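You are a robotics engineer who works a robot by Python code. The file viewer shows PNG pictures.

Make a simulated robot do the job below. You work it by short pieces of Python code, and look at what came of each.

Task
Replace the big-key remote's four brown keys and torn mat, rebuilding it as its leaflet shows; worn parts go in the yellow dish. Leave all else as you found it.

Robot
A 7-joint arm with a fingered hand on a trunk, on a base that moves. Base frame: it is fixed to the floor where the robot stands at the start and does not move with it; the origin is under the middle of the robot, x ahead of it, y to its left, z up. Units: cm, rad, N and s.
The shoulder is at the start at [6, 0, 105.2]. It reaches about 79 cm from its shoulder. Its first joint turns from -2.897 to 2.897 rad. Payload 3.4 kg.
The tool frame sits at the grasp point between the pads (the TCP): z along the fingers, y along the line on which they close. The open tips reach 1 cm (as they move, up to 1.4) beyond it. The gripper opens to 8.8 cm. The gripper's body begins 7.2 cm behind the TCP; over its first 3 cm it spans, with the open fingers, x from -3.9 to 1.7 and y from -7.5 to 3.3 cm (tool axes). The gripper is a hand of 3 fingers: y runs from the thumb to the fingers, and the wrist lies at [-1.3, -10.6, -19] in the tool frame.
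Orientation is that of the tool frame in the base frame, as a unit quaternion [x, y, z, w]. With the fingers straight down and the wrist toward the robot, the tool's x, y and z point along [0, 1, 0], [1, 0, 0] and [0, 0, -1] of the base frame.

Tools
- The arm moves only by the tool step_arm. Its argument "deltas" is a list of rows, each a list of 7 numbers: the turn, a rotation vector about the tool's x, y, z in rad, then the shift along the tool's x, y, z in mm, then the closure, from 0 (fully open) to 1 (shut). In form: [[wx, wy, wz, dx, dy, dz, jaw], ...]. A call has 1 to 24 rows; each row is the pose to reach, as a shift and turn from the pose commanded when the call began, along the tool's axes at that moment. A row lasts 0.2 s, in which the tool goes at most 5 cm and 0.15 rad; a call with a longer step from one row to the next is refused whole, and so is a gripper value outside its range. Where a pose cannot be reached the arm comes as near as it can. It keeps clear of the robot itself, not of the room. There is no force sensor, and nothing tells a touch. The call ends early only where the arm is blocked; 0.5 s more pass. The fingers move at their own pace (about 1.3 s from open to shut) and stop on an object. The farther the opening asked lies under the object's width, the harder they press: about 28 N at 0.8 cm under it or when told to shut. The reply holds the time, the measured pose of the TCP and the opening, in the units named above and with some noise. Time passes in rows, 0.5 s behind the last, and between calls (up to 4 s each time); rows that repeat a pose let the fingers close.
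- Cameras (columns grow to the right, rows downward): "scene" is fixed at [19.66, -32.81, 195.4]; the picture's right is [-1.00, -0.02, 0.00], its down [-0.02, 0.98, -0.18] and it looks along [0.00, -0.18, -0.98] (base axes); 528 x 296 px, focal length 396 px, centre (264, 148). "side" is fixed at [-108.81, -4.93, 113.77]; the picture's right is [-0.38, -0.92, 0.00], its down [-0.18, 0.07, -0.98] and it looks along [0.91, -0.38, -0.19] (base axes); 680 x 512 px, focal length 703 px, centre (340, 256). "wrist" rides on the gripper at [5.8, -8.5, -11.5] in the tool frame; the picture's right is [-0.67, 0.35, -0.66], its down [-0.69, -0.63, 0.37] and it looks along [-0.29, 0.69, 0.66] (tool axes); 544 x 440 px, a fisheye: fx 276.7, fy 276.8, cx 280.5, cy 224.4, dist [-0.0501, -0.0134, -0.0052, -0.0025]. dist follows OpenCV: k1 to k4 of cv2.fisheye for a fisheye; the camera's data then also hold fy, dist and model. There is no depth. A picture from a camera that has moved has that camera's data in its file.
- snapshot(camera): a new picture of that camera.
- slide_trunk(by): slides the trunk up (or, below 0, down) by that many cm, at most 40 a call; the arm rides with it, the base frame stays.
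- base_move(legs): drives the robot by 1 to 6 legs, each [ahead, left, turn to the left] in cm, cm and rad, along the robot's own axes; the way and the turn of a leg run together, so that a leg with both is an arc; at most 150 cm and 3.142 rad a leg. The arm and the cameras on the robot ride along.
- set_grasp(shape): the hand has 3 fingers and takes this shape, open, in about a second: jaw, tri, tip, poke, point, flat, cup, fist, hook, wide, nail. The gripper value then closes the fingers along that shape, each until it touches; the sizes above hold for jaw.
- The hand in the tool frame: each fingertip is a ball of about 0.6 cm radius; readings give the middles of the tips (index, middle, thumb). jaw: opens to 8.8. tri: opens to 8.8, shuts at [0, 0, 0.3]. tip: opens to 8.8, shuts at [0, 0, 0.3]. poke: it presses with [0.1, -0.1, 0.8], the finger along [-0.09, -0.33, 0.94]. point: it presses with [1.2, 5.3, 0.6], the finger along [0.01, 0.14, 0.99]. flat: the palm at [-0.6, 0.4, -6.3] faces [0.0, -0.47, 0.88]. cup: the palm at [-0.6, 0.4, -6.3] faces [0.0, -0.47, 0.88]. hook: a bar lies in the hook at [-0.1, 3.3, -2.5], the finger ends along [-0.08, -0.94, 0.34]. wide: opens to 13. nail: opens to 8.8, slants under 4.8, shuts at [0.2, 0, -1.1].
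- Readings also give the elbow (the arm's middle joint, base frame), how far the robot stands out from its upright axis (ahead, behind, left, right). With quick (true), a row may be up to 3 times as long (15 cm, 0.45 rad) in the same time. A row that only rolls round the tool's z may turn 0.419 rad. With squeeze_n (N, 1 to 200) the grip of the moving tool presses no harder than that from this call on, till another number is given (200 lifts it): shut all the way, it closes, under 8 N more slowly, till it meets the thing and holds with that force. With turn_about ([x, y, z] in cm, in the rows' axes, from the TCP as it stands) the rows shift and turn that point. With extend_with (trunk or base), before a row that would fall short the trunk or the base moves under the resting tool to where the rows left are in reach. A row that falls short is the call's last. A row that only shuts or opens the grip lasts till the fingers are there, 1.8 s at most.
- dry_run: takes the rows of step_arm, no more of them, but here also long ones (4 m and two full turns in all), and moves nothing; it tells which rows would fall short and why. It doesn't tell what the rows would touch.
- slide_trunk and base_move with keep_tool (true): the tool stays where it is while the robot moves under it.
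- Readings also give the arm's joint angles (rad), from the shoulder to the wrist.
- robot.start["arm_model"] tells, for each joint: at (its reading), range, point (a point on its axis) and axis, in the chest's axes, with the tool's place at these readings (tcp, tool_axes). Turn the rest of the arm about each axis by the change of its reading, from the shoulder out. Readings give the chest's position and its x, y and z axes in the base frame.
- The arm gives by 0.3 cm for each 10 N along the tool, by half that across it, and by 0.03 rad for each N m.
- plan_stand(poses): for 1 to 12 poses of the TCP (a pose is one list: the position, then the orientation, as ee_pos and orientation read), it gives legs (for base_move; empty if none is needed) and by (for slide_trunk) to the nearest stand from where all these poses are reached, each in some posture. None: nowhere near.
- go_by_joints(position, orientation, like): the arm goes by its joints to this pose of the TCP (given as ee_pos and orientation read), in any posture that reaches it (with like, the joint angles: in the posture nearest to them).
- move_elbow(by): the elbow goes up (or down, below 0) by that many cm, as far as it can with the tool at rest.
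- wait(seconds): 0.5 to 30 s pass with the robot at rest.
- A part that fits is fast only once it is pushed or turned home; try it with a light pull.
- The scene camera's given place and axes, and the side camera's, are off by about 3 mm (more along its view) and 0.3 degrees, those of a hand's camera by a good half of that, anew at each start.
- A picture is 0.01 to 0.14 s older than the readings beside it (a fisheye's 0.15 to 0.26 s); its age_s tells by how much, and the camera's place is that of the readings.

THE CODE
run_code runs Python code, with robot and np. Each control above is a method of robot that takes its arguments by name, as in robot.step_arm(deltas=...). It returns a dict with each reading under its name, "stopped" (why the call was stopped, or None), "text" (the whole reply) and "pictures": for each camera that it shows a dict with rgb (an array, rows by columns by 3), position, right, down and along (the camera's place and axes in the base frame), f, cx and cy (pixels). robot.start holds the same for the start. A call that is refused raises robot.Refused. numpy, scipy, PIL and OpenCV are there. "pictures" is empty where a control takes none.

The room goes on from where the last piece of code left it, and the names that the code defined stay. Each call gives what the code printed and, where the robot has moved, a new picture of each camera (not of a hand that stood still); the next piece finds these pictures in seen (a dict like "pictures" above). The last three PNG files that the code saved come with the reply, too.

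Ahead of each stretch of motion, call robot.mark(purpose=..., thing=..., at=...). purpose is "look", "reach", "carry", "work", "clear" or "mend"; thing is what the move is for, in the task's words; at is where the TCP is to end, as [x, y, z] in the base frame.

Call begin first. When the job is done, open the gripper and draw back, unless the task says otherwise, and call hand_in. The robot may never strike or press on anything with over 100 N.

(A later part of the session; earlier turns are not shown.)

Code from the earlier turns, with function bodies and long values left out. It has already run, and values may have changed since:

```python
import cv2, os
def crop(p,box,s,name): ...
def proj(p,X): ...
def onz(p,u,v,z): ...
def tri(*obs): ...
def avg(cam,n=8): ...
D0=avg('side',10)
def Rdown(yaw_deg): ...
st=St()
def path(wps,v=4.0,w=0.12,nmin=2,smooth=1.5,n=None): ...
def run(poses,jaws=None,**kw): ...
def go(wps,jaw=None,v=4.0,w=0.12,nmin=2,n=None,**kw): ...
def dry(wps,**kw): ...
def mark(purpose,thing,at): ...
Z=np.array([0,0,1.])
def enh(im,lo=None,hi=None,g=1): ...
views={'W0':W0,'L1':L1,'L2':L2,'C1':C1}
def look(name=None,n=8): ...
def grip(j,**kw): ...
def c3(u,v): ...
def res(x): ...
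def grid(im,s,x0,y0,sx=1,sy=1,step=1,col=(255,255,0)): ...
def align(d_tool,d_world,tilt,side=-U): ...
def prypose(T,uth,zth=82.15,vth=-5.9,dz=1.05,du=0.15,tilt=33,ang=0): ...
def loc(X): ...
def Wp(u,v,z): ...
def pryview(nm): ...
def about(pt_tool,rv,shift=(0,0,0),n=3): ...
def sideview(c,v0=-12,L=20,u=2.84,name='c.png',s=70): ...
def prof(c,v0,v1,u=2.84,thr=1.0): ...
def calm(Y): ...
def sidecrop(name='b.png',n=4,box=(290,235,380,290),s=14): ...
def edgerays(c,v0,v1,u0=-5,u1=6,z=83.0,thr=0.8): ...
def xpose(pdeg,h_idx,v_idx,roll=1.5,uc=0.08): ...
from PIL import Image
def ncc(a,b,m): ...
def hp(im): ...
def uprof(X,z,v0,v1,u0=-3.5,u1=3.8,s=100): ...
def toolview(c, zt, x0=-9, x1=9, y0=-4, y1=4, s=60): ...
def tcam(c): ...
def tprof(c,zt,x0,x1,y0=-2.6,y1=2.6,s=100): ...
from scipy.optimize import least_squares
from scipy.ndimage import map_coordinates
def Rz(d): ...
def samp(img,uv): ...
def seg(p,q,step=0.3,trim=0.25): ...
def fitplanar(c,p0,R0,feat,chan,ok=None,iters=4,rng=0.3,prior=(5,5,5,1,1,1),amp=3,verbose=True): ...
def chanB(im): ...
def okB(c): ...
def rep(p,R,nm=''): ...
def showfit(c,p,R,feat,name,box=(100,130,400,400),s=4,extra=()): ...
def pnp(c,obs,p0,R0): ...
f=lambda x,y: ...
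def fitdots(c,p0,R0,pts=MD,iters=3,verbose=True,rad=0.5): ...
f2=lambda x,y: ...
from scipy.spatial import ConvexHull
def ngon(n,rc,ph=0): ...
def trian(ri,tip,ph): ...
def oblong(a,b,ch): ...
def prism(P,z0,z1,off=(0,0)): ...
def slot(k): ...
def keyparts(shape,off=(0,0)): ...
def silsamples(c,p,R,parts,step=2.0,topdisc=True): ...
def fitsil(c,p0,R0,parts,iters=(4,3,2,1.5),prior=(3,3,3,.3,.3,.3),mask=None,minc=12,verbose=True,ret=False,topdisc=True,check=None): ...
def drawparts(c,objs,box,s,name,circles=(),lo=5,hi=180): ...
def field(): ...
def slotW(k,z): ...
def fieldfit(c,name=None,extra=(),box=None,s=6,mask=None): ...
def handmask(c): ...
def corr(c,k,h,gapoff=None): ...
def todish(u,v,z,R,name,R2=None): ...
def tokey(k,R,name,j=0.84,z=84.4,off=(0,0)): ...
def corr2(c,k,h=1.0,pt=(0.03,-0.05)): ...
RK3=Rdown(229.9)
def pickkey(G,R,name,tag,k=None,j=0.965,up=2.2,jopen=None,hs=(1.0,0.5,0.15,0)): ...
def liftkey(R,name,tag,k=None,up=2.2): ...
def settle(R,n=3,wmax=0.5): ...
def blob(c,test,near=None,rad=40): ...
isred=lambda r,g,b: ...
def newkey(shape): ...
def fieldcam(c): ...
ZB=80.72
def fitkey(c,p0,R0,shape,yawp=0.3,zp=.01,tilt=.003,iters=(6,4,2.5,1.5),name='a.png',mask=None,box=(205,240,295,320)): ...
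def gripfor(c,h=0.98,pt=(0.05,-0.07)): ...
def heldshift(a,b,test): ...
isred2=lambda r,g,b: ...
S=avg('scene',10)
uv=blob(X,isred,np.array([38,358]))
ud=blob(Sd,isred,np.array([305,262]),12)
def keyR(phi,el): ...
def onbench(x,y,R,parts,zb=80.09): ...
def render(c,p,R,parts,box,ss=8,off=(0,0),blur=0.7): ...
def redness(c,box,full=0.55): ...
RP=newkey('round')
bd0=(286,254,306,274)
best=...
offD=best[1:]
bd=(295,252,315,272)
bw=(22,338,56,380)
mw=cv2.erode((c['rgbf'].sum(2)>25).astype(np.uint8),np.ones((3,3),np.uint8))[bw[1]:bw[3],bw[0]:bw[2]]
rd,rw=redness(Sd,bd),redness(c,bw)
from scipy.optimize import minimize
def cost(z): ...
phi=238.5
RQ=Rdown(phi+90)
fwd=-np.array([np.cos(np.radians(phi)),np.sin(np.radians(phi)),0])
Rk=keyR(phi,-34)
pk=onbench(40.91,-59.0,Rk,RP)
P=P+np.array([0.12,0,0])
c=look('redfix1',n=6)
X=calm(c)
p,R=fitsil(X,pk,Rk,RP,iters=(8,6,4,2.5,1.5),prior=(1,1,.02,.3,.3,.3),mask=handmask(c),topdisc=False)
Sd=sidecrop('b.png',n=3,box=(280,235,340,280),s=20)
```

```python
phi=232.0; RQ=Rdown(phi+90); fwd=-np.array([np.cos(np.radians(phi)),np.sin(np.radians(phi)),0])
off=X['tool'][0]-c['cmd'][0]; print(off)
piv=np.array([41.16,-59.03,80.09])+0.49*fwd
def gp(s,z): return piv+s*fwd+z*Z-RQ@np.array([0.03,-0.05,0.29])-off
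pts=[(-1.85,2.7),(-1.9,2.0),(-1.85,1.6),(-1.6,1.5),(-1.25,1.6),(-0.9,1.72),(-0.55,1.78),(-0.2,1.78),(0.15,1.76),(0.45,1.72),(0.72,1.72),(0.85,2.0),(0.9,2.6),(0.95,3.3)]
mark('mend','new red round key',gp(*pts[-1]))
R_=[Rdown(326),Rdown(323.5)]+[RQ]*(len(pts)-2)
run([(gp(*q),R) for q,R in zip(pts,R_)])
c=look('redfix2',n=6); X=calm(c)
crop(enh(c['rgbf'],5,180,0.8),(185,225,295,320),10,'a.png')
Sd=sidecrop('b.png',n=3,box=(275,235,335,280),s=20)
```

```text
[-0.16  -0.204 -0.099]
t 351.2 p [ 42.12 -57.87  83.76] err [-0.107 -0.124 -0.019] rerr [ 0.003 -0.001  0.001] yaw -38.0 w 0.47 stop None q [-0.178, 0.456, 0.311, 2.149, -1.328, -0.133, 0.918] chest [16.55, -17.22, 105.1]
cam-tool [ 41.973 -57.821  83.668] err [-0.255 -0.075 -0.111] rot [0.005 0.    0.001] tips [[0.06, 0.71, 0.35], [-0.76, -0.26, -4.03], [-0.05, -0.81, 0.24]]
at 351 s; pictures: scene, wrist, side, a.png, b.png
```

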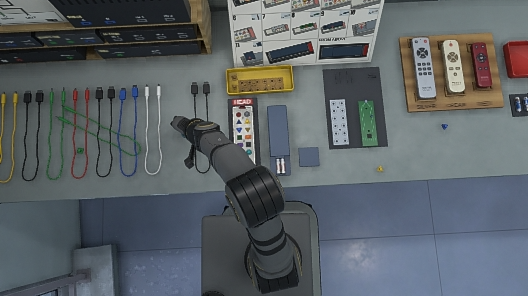

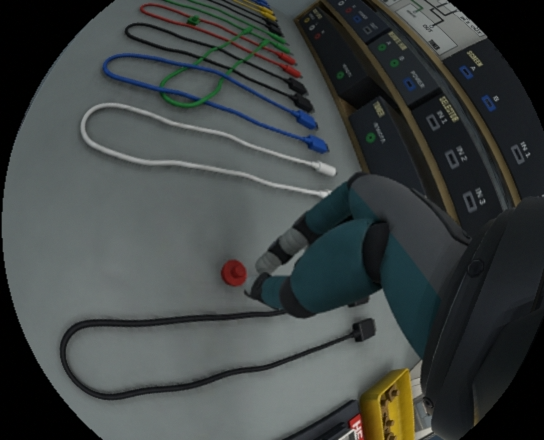

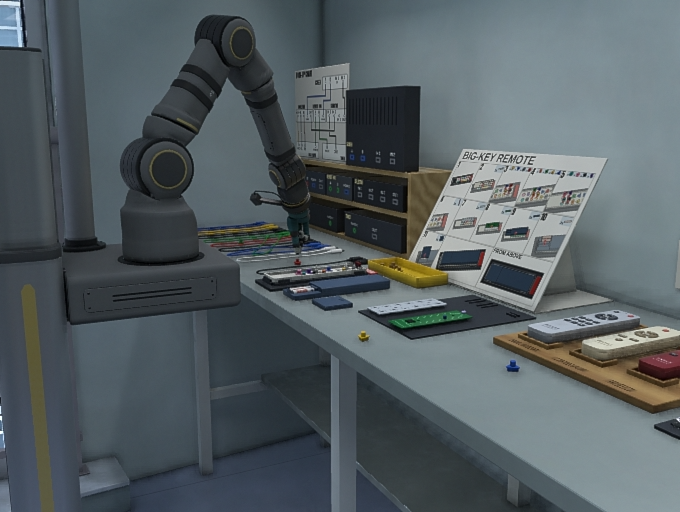

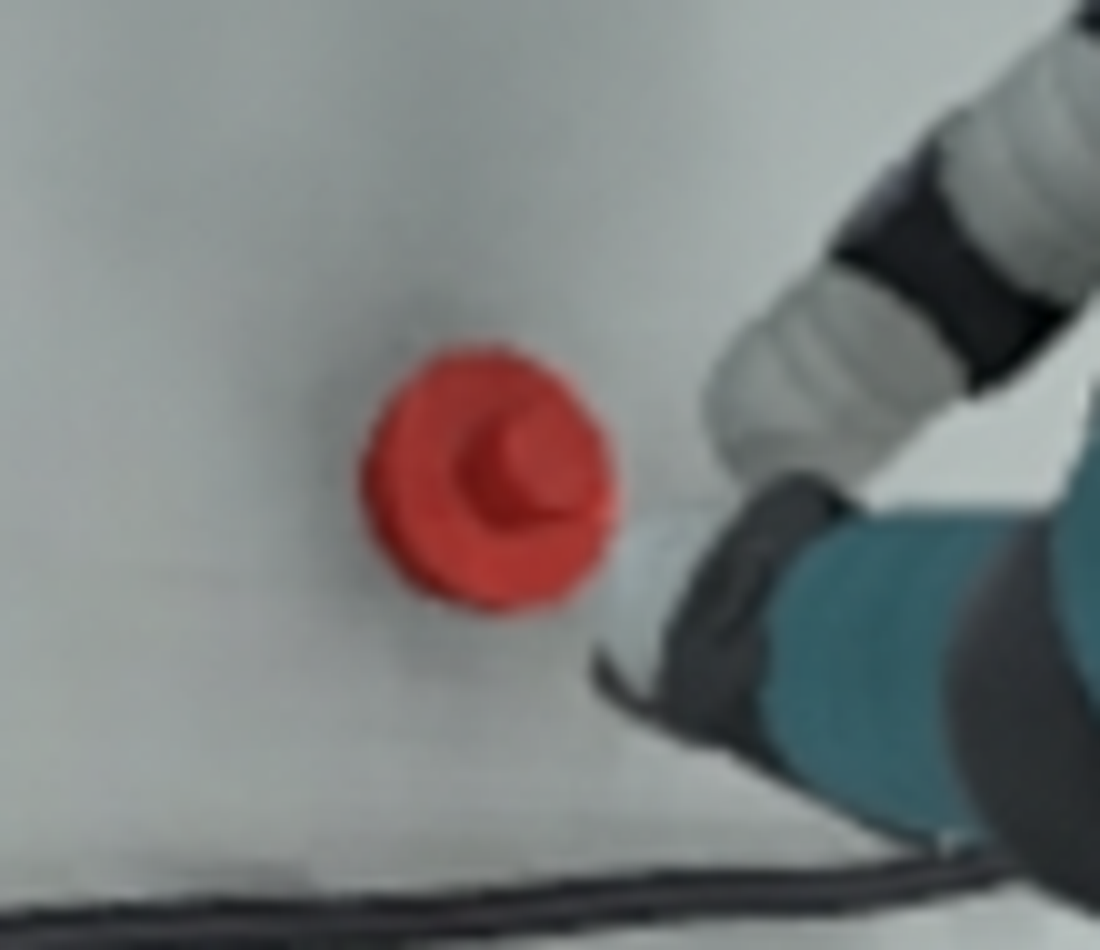

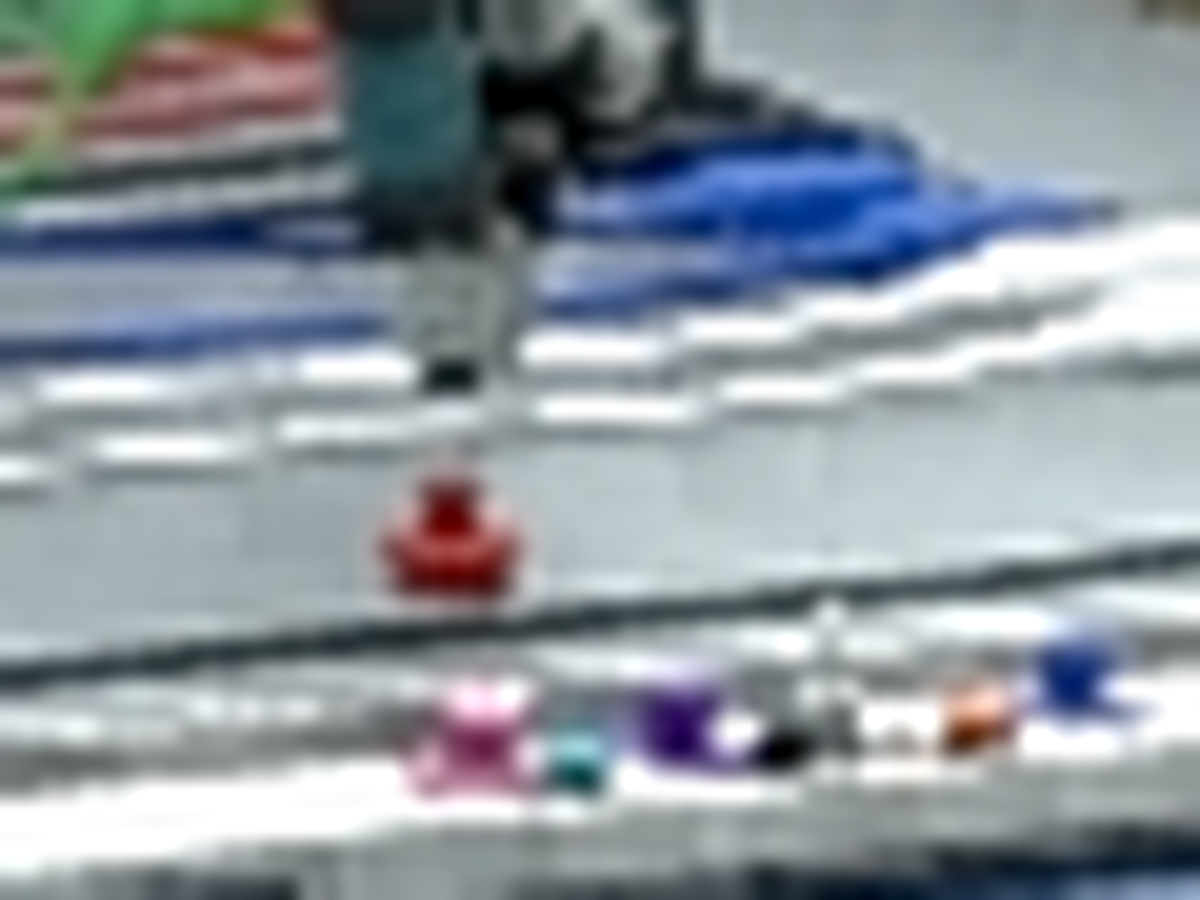

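```python
uv=blob(X,isred,np.array([234,272])); p,R=fitkey(c,onz(X,*uv,ZB),np.eye(3),'round',yawp=0.01,name=None)
P=np.array([p[0]+0.1,p[1]+0.02,82.95])
mark('mend','new red round key',P-1.2*Z)
ps=path([(P+0.8*Z,Rdown(240)),(P,RK3)],v=1.0,w=0.135)
run(ps,list(np.interp(np.arange(len(ps)),[0,3],[0.9,0.83])))
c=look('red_above2',n=4); p,R=fitkey(c,p,R,'round',yawp=0.01)
G=gripfor(c,h=0.88,pt=(0.05,-0.06)); print(G)
G[2]=(G[2]+81.78)/2
run([(G+h*Z,RK3) for h in(0.7,0.25,0)])
c=look('red_down2',n=4); p,R=fitkey(c,p,R,'round',yawp=0.01,name='b.png')
Sd=sidecrop('c.png',n=4,box=(280,245,320,275),s=30)
```

```text
n 26 / 40 med px 0.3 bias sil/top [-0.21, -0.11] sd [0.008 0.01  0.01  0.003 0.003 0.01 ]
key [ 42.84 -57.82  80.72] yaw [-0. -0. -0.] in tool [0.51 0.63 2.99]
t 354.5 p [ 42.94 -57.89  82.73] err [-0.001 -0.085 -0.22 ] rerr [ 0.     0.    -0.002] yaw -130.0 w 1.74 stop None q [-1.653, 1.018, -1.03, 1.794, 0.262, 0.731, 1.447] chest [16.6, -17.19, 105.1]
cam-tool [ 42.849 -57.811  82.656] err [-0.092 -0.006 -0.294] rot [-0.     0.001 -0.001] tips [[-0.02, 1.27, 0.28], [-0.76, -0.26, -4.03], [0.0, -1.32, 0.19]]
n 16 / 40 med px 0.12 bias sil/top [-0.08, 0.12] sd [0.011 0.008 0.01  0.003 0.003 0.01 ]
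key [ 43.09 -57.63  80.72] yaw [ 0.  -0.1 -0. ] in tool [ 0.01 -0.29  1.97]
[ 43.056 -57.6    81.859]
t 355.6 p [ 43.12 -57.5   81.56] err [ 0.064  0.1   -0.259] rerr [-0.001 -0.002 -0.004] yaw -129.9 w 1.74 stop None q [-1.649, 1.04, -1.009, 1.794, 0.272, 0.712, 1.459] chest [16.6, -17.19, 105.1]
cam-tool [ 42.996 -57.515  81.703] err [-0.06   0.085 -0.116] rot [ 0.     0.001 -0.003] tips [[-0.02, 1.27, 0.28], [-0.76, -0.26, -4.03], [0.0, -1.32, 0.19]]
n 19 / 44 med px 0.2 bias sil/top [0.1, -0.0] sd [0.011 0.009 0.01  0.003 0.003 0.01 ]
key [ 43.1  -57.56  80.72] yaw [ 0.  -0.1 -0. ] in tool [0.07 0.01 0.91]
at 356 s; pictures: scene, wrist, side, a.png, b.png, c.png
```

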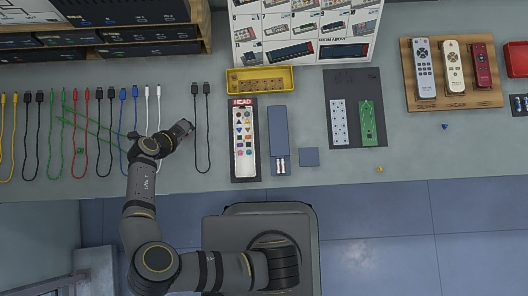

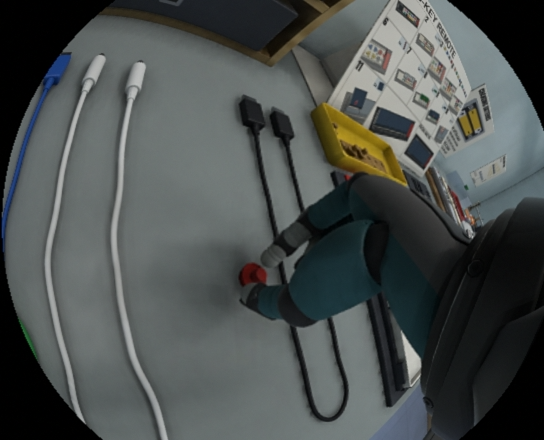

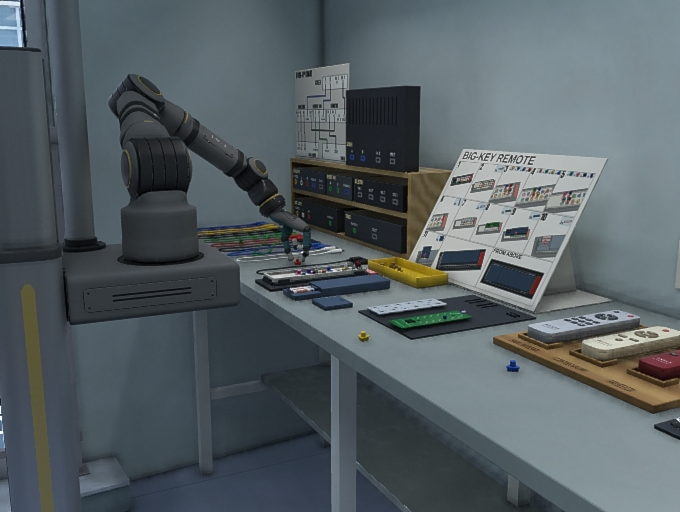

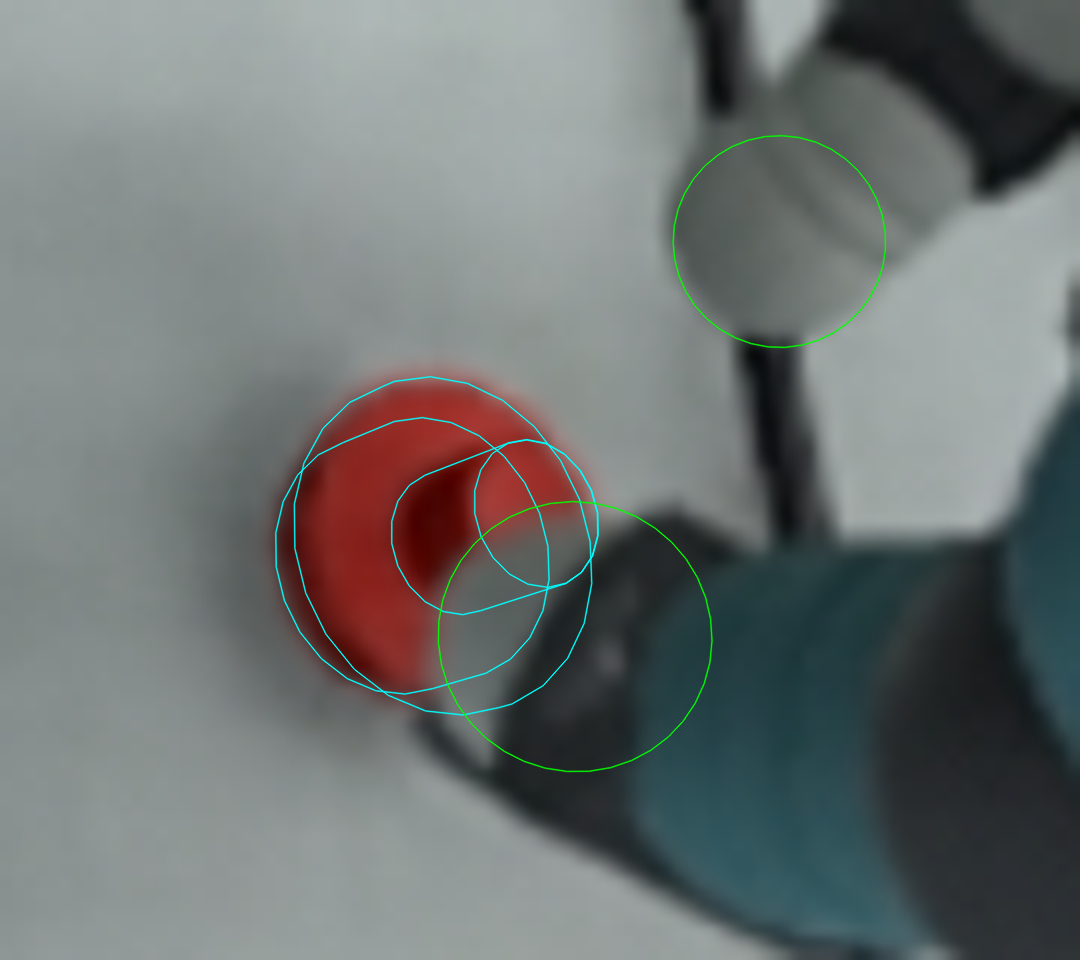

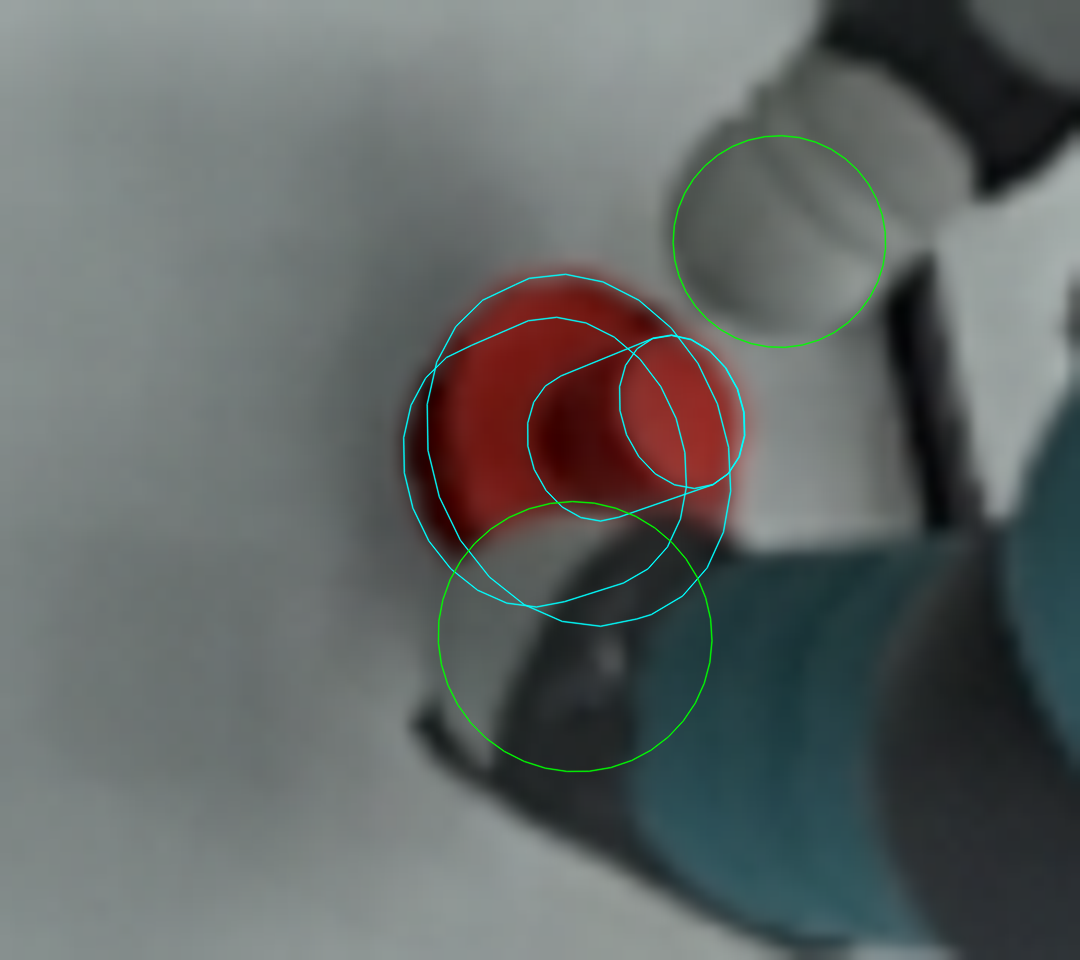

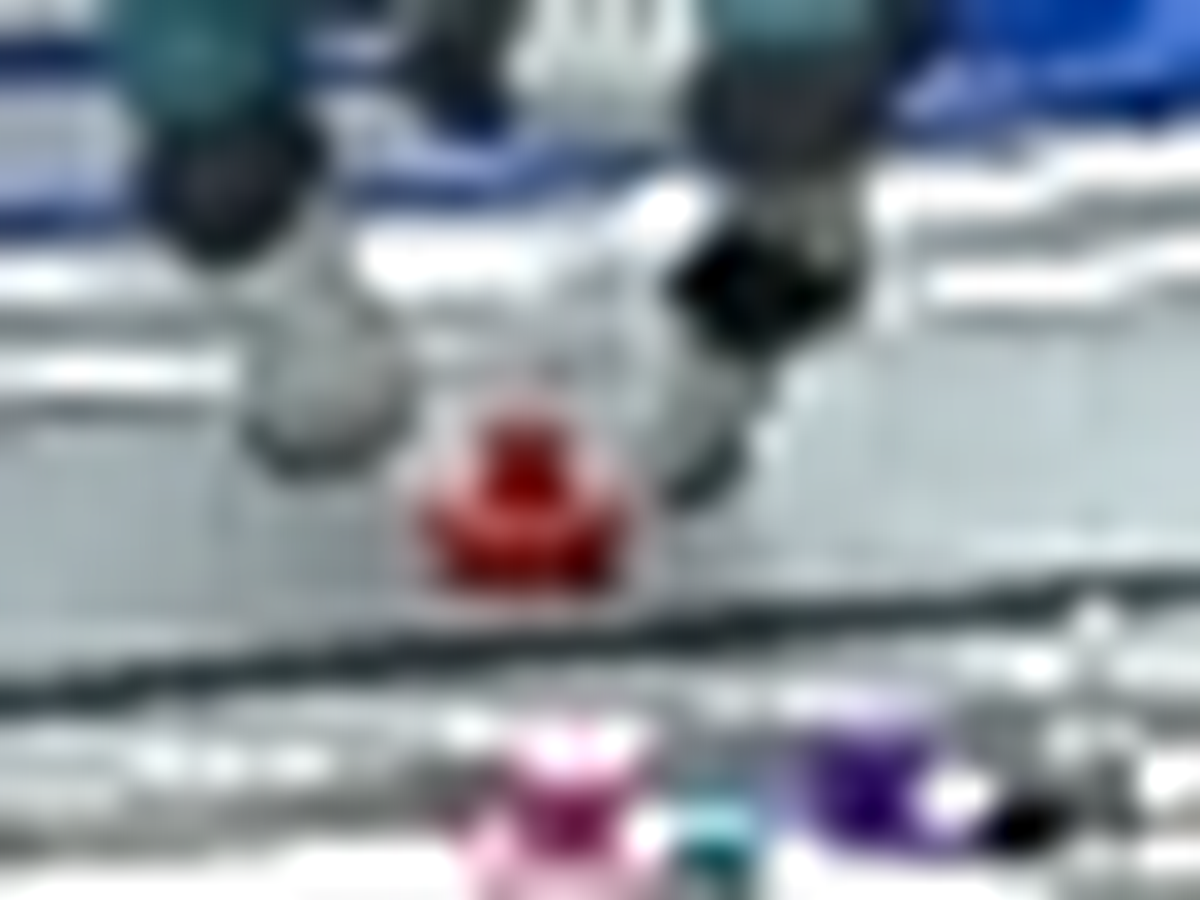

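```python
Sd=avg('side',12); X=calm(c); tp,tR=X['tool']; uvk=proj(X,p)
bd=(288,254,306,270); rd=redness(Sd,bd)
ims=[]
for zb,ch in((80.72,0.5),(80.55,0.42)):
    CH=ch; pk=onz(X,*uvk,zb); RP=newkey('round')
    b=min(((((render(Sd,pk,np.eye(3),RP,bd,off=(a,b),blur=0.9)-rd)**2).sum(),a,b) for a in np.arange(-4,1,0.2) for b in np.arange(-6,0,0.2))); print(zb,b)
    Y=dict(Sd); Y['cx']=Sd['cx']+b[1]; Y['cy']=Sd['cy']+b[2]
    drawparts(Y,[(pk,np.eye(3),RP,(0,255,255))],(284,247,312,269),25,'a.png',circles=[(tp+tR@[0.03,1.33,0.3],0.53),(tp+tR@[0,-1.42,0.22],0.62)],lo=10,hi=160); ims.append(np.array(Image.open('a.png')))
Image.fromarray(np.hstack(ims)).save('a.png')
```

```text
80.72 (np.float64(1.356735686865477), np.float64(-0.7999999999999972), np.float64(-0.7999999999999954))
80.55 (np.float64(0.9886135184295306), np.float64(-1.1999999999999975), np.float64(-1.599999999999996))
at 356 s; pictures: a.png
```

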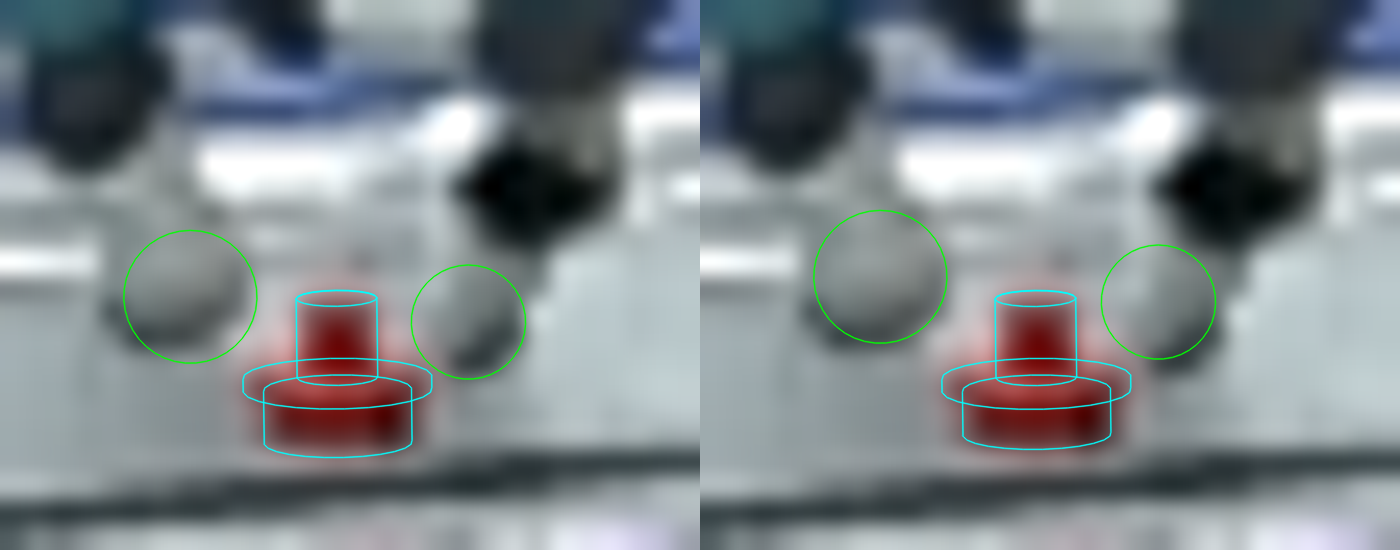

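```python
ZB=80.57; CH=0.44
p,R=fitkey(c,onz(X,*uvk,ZB),np.eye(3),'round',yawp=0.01,name=None)
G=gripfor(c,h=0.88,pt=(0.04,-0.06)); print(G,G-st.p)
mark('reach','new red round key',G)
run([(G,RK3)],0.87)
grip(0.97,squeeze_n=2)
if st.last['width']>0.55: run([(G,RK3),(G,RK3)])
c=look('red_grip2',n=3); p,R=fitkey(c,p,R,'round',yawp=0.01,name='b.png')
Sd=sidecrop('c.png',n=3,box=(280,245,320,275),s=30)
```

```text
n 18 / 43 med px 0.19 bias sil/top [-0.15, 0.19] sd [0.011 0.009 0.01  0.003 0.003 0.01 ]
key [ 43.   -57.6   80.57] yaw [ 0. -0. -0.] in tool [0.02 0.1  1.06]
[ 42.932 -57.711  81.639] [-0.124 -0.111 -0.181]
t 356.3 p [ 42.94 -57.71  81.63] err [ 0.008  0.001 -0.009] rerr [ 0.     0.    -0.004] yaw -129.9 w 1.23 stop None q [-1.644, 1.042, -1.007, 1.794, 0.274, 0.707, 1.456] chest [16.6, -17.19, 105.1]
t 357.2 p [ 42.94 -57.66  81.61] err [ 0.008  0.051 -0.029] rerr [ 0.     0.    -0.004] yaw -129.9 w 0.66 stop None q [-1.646, 1.042, -1.007, 1.796, 0.274, 0.707, 1.457] chest [16.6, -17.19, 105.1]
t 357.6 p [ 42.94 -57.66  81.61] err [ 0.008  0.051 -0.029] rerr [ 0.     0.    -0.004] yaw -129.9 w 0.68 stop None q [-1.646, 1.042, -1.007, 1.796, 0.274, 0.707, 1.457] chest [16.6, -17.19, 105.1]
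cam-tool [ 42.784 -57.616  81.561] err [-0.148  0.095 -0.078] rot [-0.     0.002 -0.004] tips [[0.11, 0.93, 0.29], [-0.72, -0.29, -4.3], [0.02, -0.86, 0.32]]
n 7 / 43 med px 0.29 bias sil/top [-0.12, 0.62] sd [0.017 0.013 0.01  0.003 0.003 0.01 ]
key [ 42.86 -57.75  80.57] yaw [ 0.  -0.  -0.1] in tool [0.07 0.09 1.01]
at 358 s; pictures: scene, wrist, side, b.png, c.png
```

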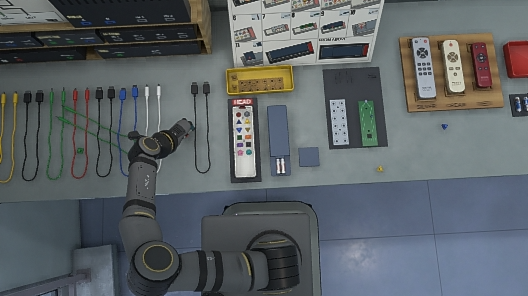

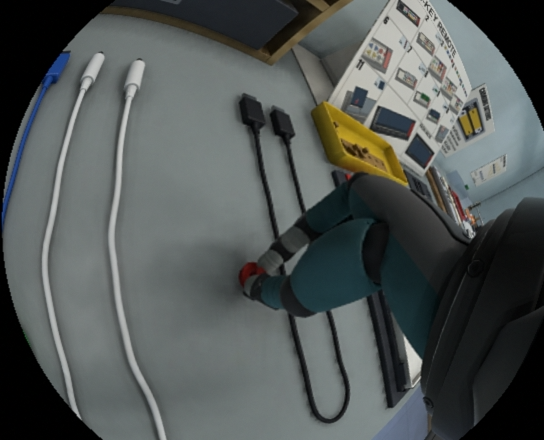

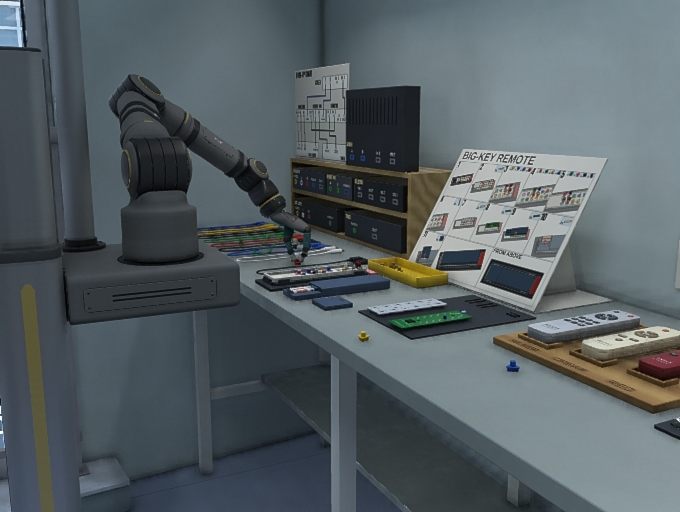

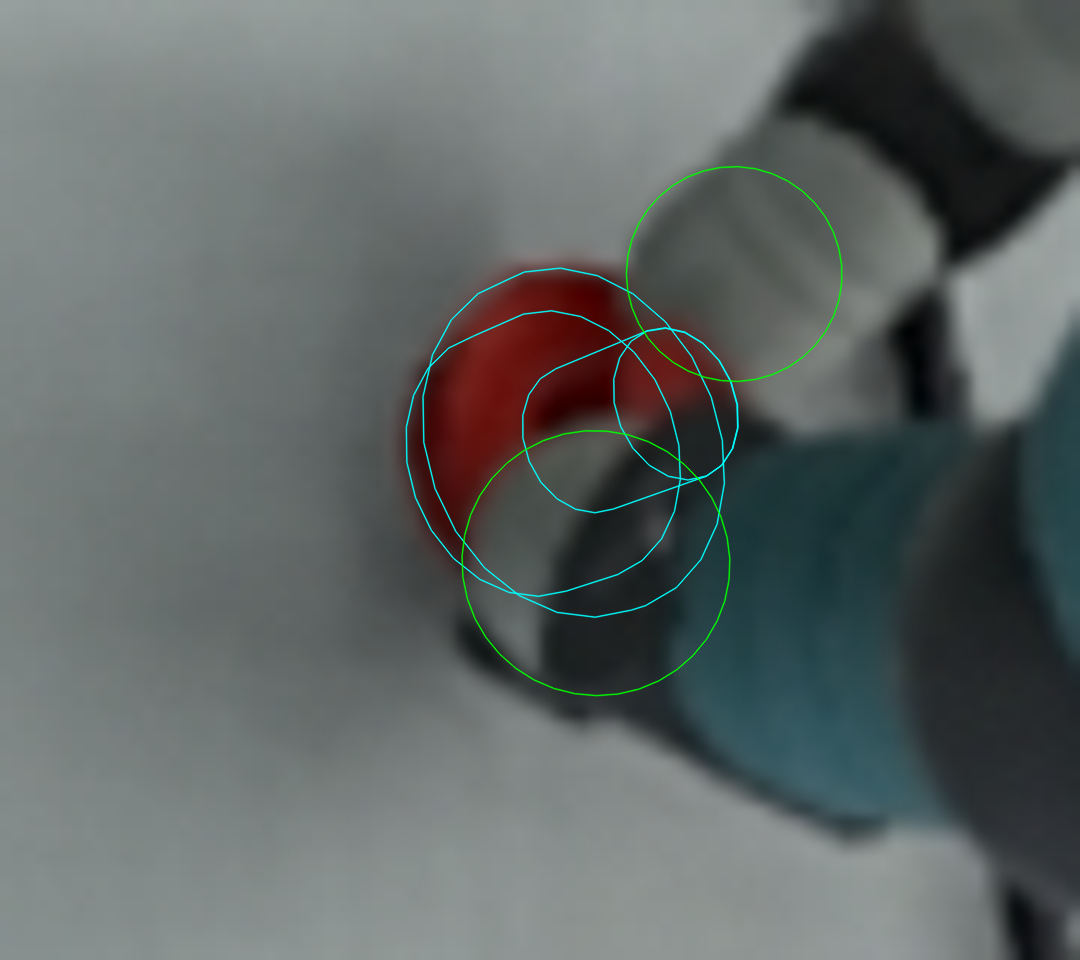

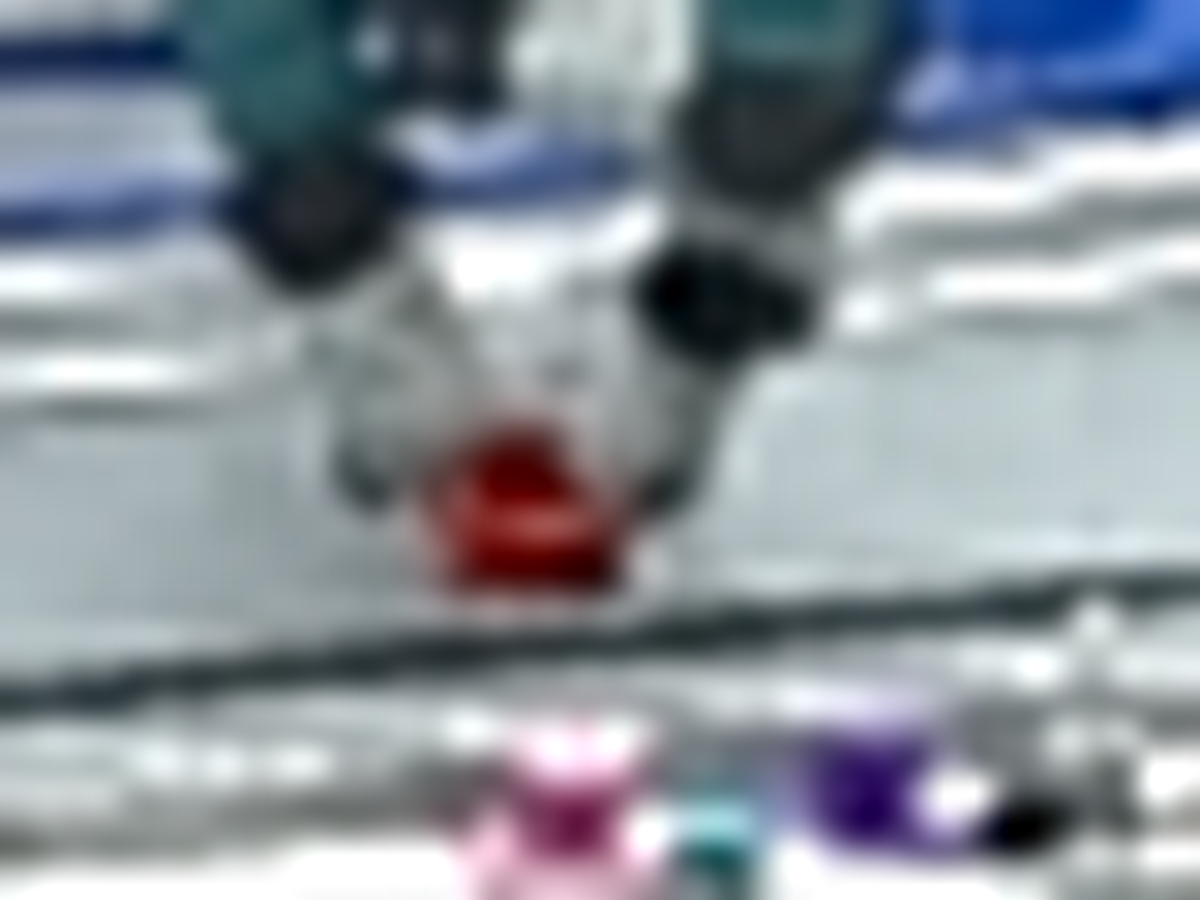

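```python
def fingershift(c,ref='k4_up2'):
    out=[]
    for poly in([(270,256),(277,250),(281,238),(294,230),(305,238),(305,246),(290,256),(281,266),(270,270)],[(255,286),(262,277),(275,279),(290,280),(291,300),(283,306),(268,300),(256,296)]):
        m=np.zeros((440,544),np.uint8); cv2.fillPoly(m,[np.array(poly)],1); y,x=np.nonzero(m)
        L=lambda im:np.log(cv2.GaussianBlur(im.astype(np.float32),(0,0),0.7)+8)
        A=L(views[ref]['rgbf'])[y,x]; Bi=L(c['rgbf']); A=A-A.mean(0)
        def res(z):
            b=np.stack([map_coordinates(Bi[...,k],[y+z[1],x+z[0]],order=1) for k in range(3)],-1); return (b-b.mean(0)-A).ravel()
        so=least_squares(res,[0.01,0.01],diff_step=None,loss='soft_l1',f_scale=0.1,jac=lambda z:np.stack([(res(z+d)-res(z-d))/0.6 for d in 0.3*np.eye(2)],1)); out.append(so.x)
    out=np.array(out); return out, (out[1]-out[0])@np.array([-0.5,0.866])/15.5
for nm in('k1_up2','k2_grip','k2_grip2','k2_up2','k3_grip','k3_up','k4_grip','k4_up','k4_grip2','k4_up2','red_grip','red_up','red_lost','red_grip2'):
    o,d=fingershift(views[nm]); print(nm,o.round(2).tolist(),'wider by %.2f'%d)
```

```text
k1_up2 [[0.28, -1.55], [-0.17, -1.91]] wider by -0.01
k2_grip [[0.73, -2.34], [-0.39, 0.29]] wider by 0.18
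k2_grip2 [[0.3, -1.55], [-0.08, -1.44]] wider by 0.02
k2_up2 [[1.11, -0.66], [-0.24, -1.64]] wider by -0.01
k3_grip [[-0.34, -2.09], [-0.45, -0.11]] wider by 0.11
k3_up [[0.24, -2.89], [-0.18, -1.87]] wider by 0.07
k4_grip [[1.38, -2.34], [-0.58, 1.52]] wider by 0.28
k4_up [[-0.59, -0.14], [0.23, -2.09]] wider by -0.14
k4_grip2 [[0.74, -1.33], [0.09, -0.85]] wider by 0.05
k4_up2 [[-0.0, -0.0], [-0.0, 0.0]] wider by 0.00
red_grip [[1.8, -3.16], [-0.04, -0.39]] wider by 0.21
red_up [[1.82, -3.2], [-0.1, -0.38]] wider by 0.22
red_lost [[0.18, -1.05], [0.13, -1.09]] wider by -0.00
red_grip2 [[2.13, -3.39], [0.25, -1.8]] wider by 0.15
at 358 s; pictures: none, as the robot has not moved
```

```python
G=st.p+RK3@np.array([0.03,0.08,0.14])
mark('reach','new red round key',G)
run([(G,RK3)],0.90)
grip(0.98,squeeze_n=2)
c=look('red_grip3',n=3); print(fingershift(c)); p,R=fitkey(c,p,R,'round',yawp=0.01,name='b.png')
Sd=sidecrop('c.png',n=3,box=(280,245,320,275),s=30)
```

```text
t 358.3 p [ 42.92 -57.71  81.58] err [0.017 0.081 0.081] rerr [ 0.     0.    -0.004] yaw -129.9 w 0.81 stop None q [-1.642, 1.042, -1.005, 1.794, 0.274, 0.705, 1.457] chest [16.59, -17.17, 105.1]
t 358.9 p [ 42.93 -57.71  81.59] err [0.027 0.081 0.091] rerr [ 0.     0.    -0.004] yaw -129.9 w 0.8 stop None q [-1.644, 1.044, -1.005, 1.794, 0.274, 0.705, 1.457] chest [16.59, -17.17, 105.1]
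cam-tool [ 42.775 -57.677  81.533] err [-0.128  0.114  0.034] rot [-0.001  0.002 -0.004] tips [[0.11, 0.93, 0.29], [-0.62, -0.25, -4.14], [-0.06, -0.96, 0.19]]
(array([[ 2.191, -3.812],
       [-0.07 , -0.184]]), np.float64(0.2756919934838447))
n 8 / 43 med px 0.23 bias sil/top [-0.07, 0.72] sd [0.015 0.012 0.01  0.003 0.003 0.01 ]
key [ 42.82 -57.8   80.57] yaw [ 0.  -0.  -0.1] in tool [0.05 0.1  0.99]
at 359 s; pictures: scene, wrist, side, b.png, c.png
```

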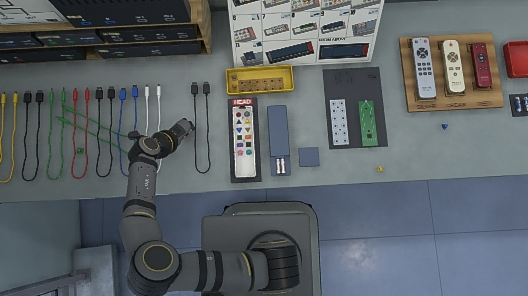

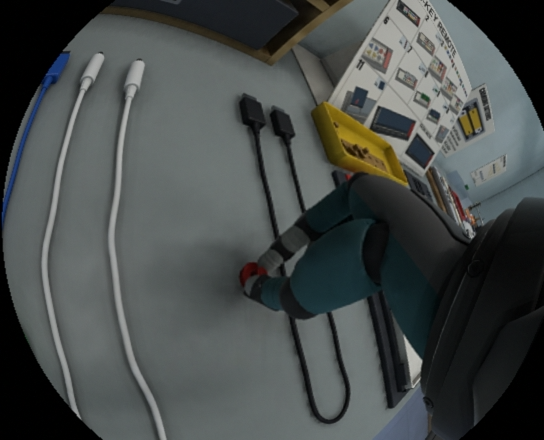

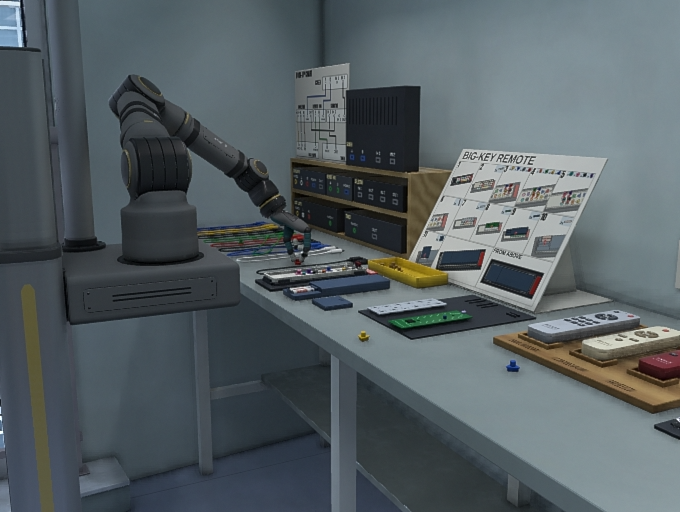

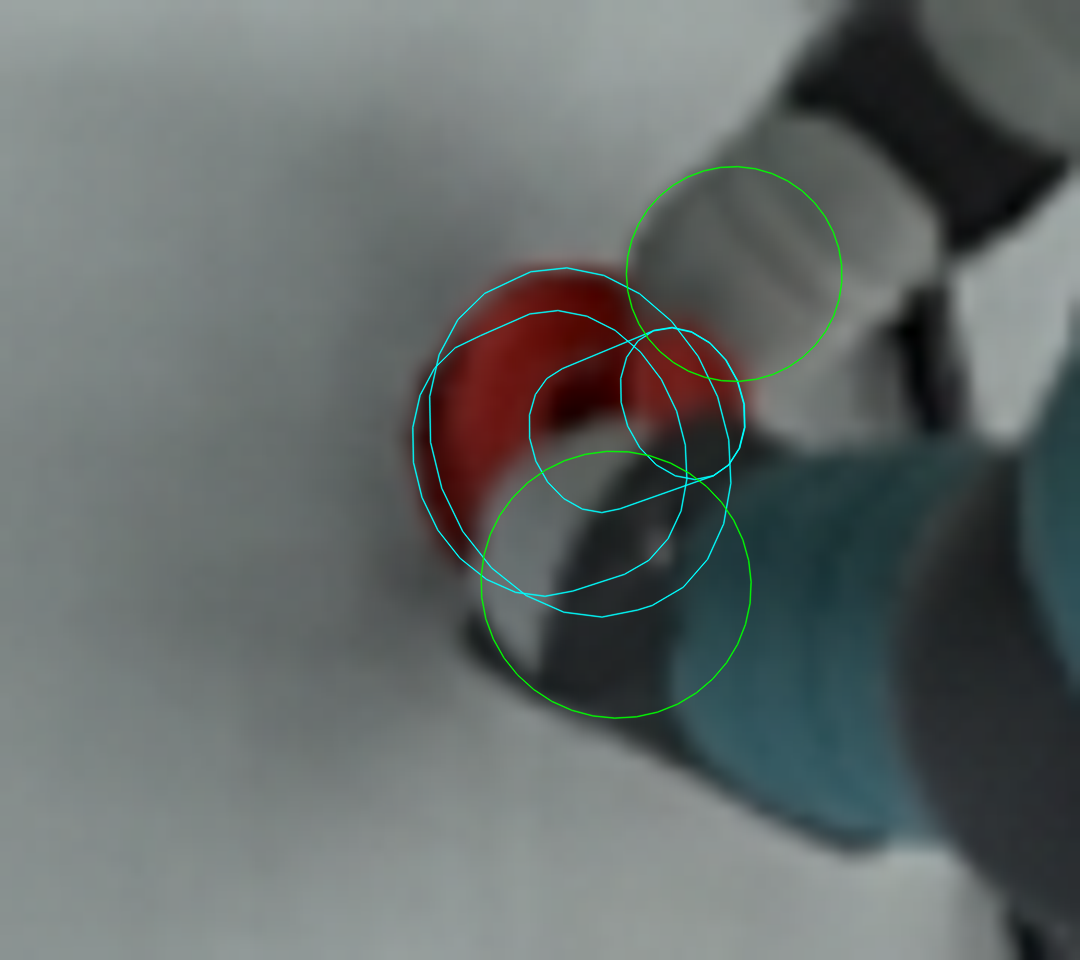

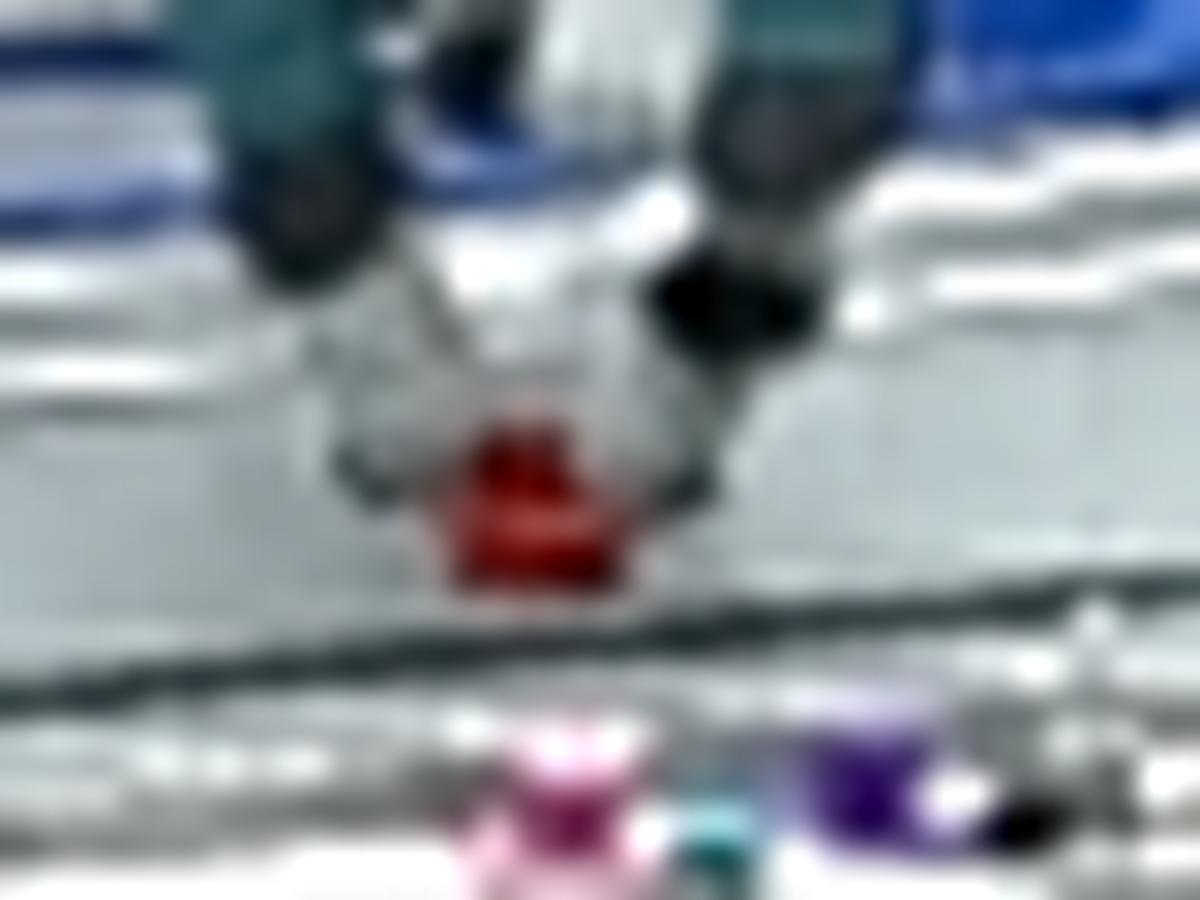

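```python
c=look('red_grip3',n=10); T=tcam(c)
for zt in(0.85,0.95,1.05):
    print(zt,[onz(T,205+(x+.5)/12-.5,240+(y+.5)/12-.5,zt).round(2).tolist() for x,y in((468,625),(480,660),(540,700))])
ims=[np.array(Image.fromarray(enh(views[nm]['rgbf'],5,110,0.7)).crop((230,240,295,310)).resize((650,700),Image.BICUBIC)) for nm in('red_grip3','k4_up2')]
Image.fromarray(np.hstack(ims)).save('a.png')
ims=[np.array(Image.fromarray(enh(views[nm]['rgbf'],5,130,0.7)).crop((230,240,295,310)).resize((650,700),Image.BICUBIC)) for nm in('redfix2','red_up')]
Image.fromarray(np.hstack(ims)).save('b.png')
Sd3=avg('side',16); im=Sd3['rgbf'][248:270,286:310]
Image.fromarray(enh(im,20,150,0.9)).resize((24*40,22*40),Image.NEAREST).save('c.png')
print(robot.dry_run(deltas=[[0,0,0,0,0,0,0.98]])['text'])
```

```text
cam-tool [ 42.775 -57.677  81.533] err [-0.128  0.114  0.034] rot [-0.001  0.002 -0.004] tips [[0.11, 0.93, 0.29], [-0.62, -0.25, -4.14], [-0.06, -0.96, 0.19]]
0.85 [[0.2, -1.26, 0.85], [0.06, -1.36, 0.85], [-0.31, -1.32, 0.85]]
0.95 [[0.15, -1.2, 0.95], [0.01, -1.3, 0.95], [-0.36, -1.26, 0.95]]
1.05 [[0.11, -1.14, 1.05], [-0.03, -1.25, 1.05], [-0.41, -1.2, 1.05]]
every row is in reach
fingertips at the last pose, as now bent (base frame): [[42.3, -58.6, 81.1], [42.5, -57.1, 85.6], [43.4, -57.1, 81.2]]
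at 359 s; pictures: scene, wrist, side, a.png, b.png, c.png
```

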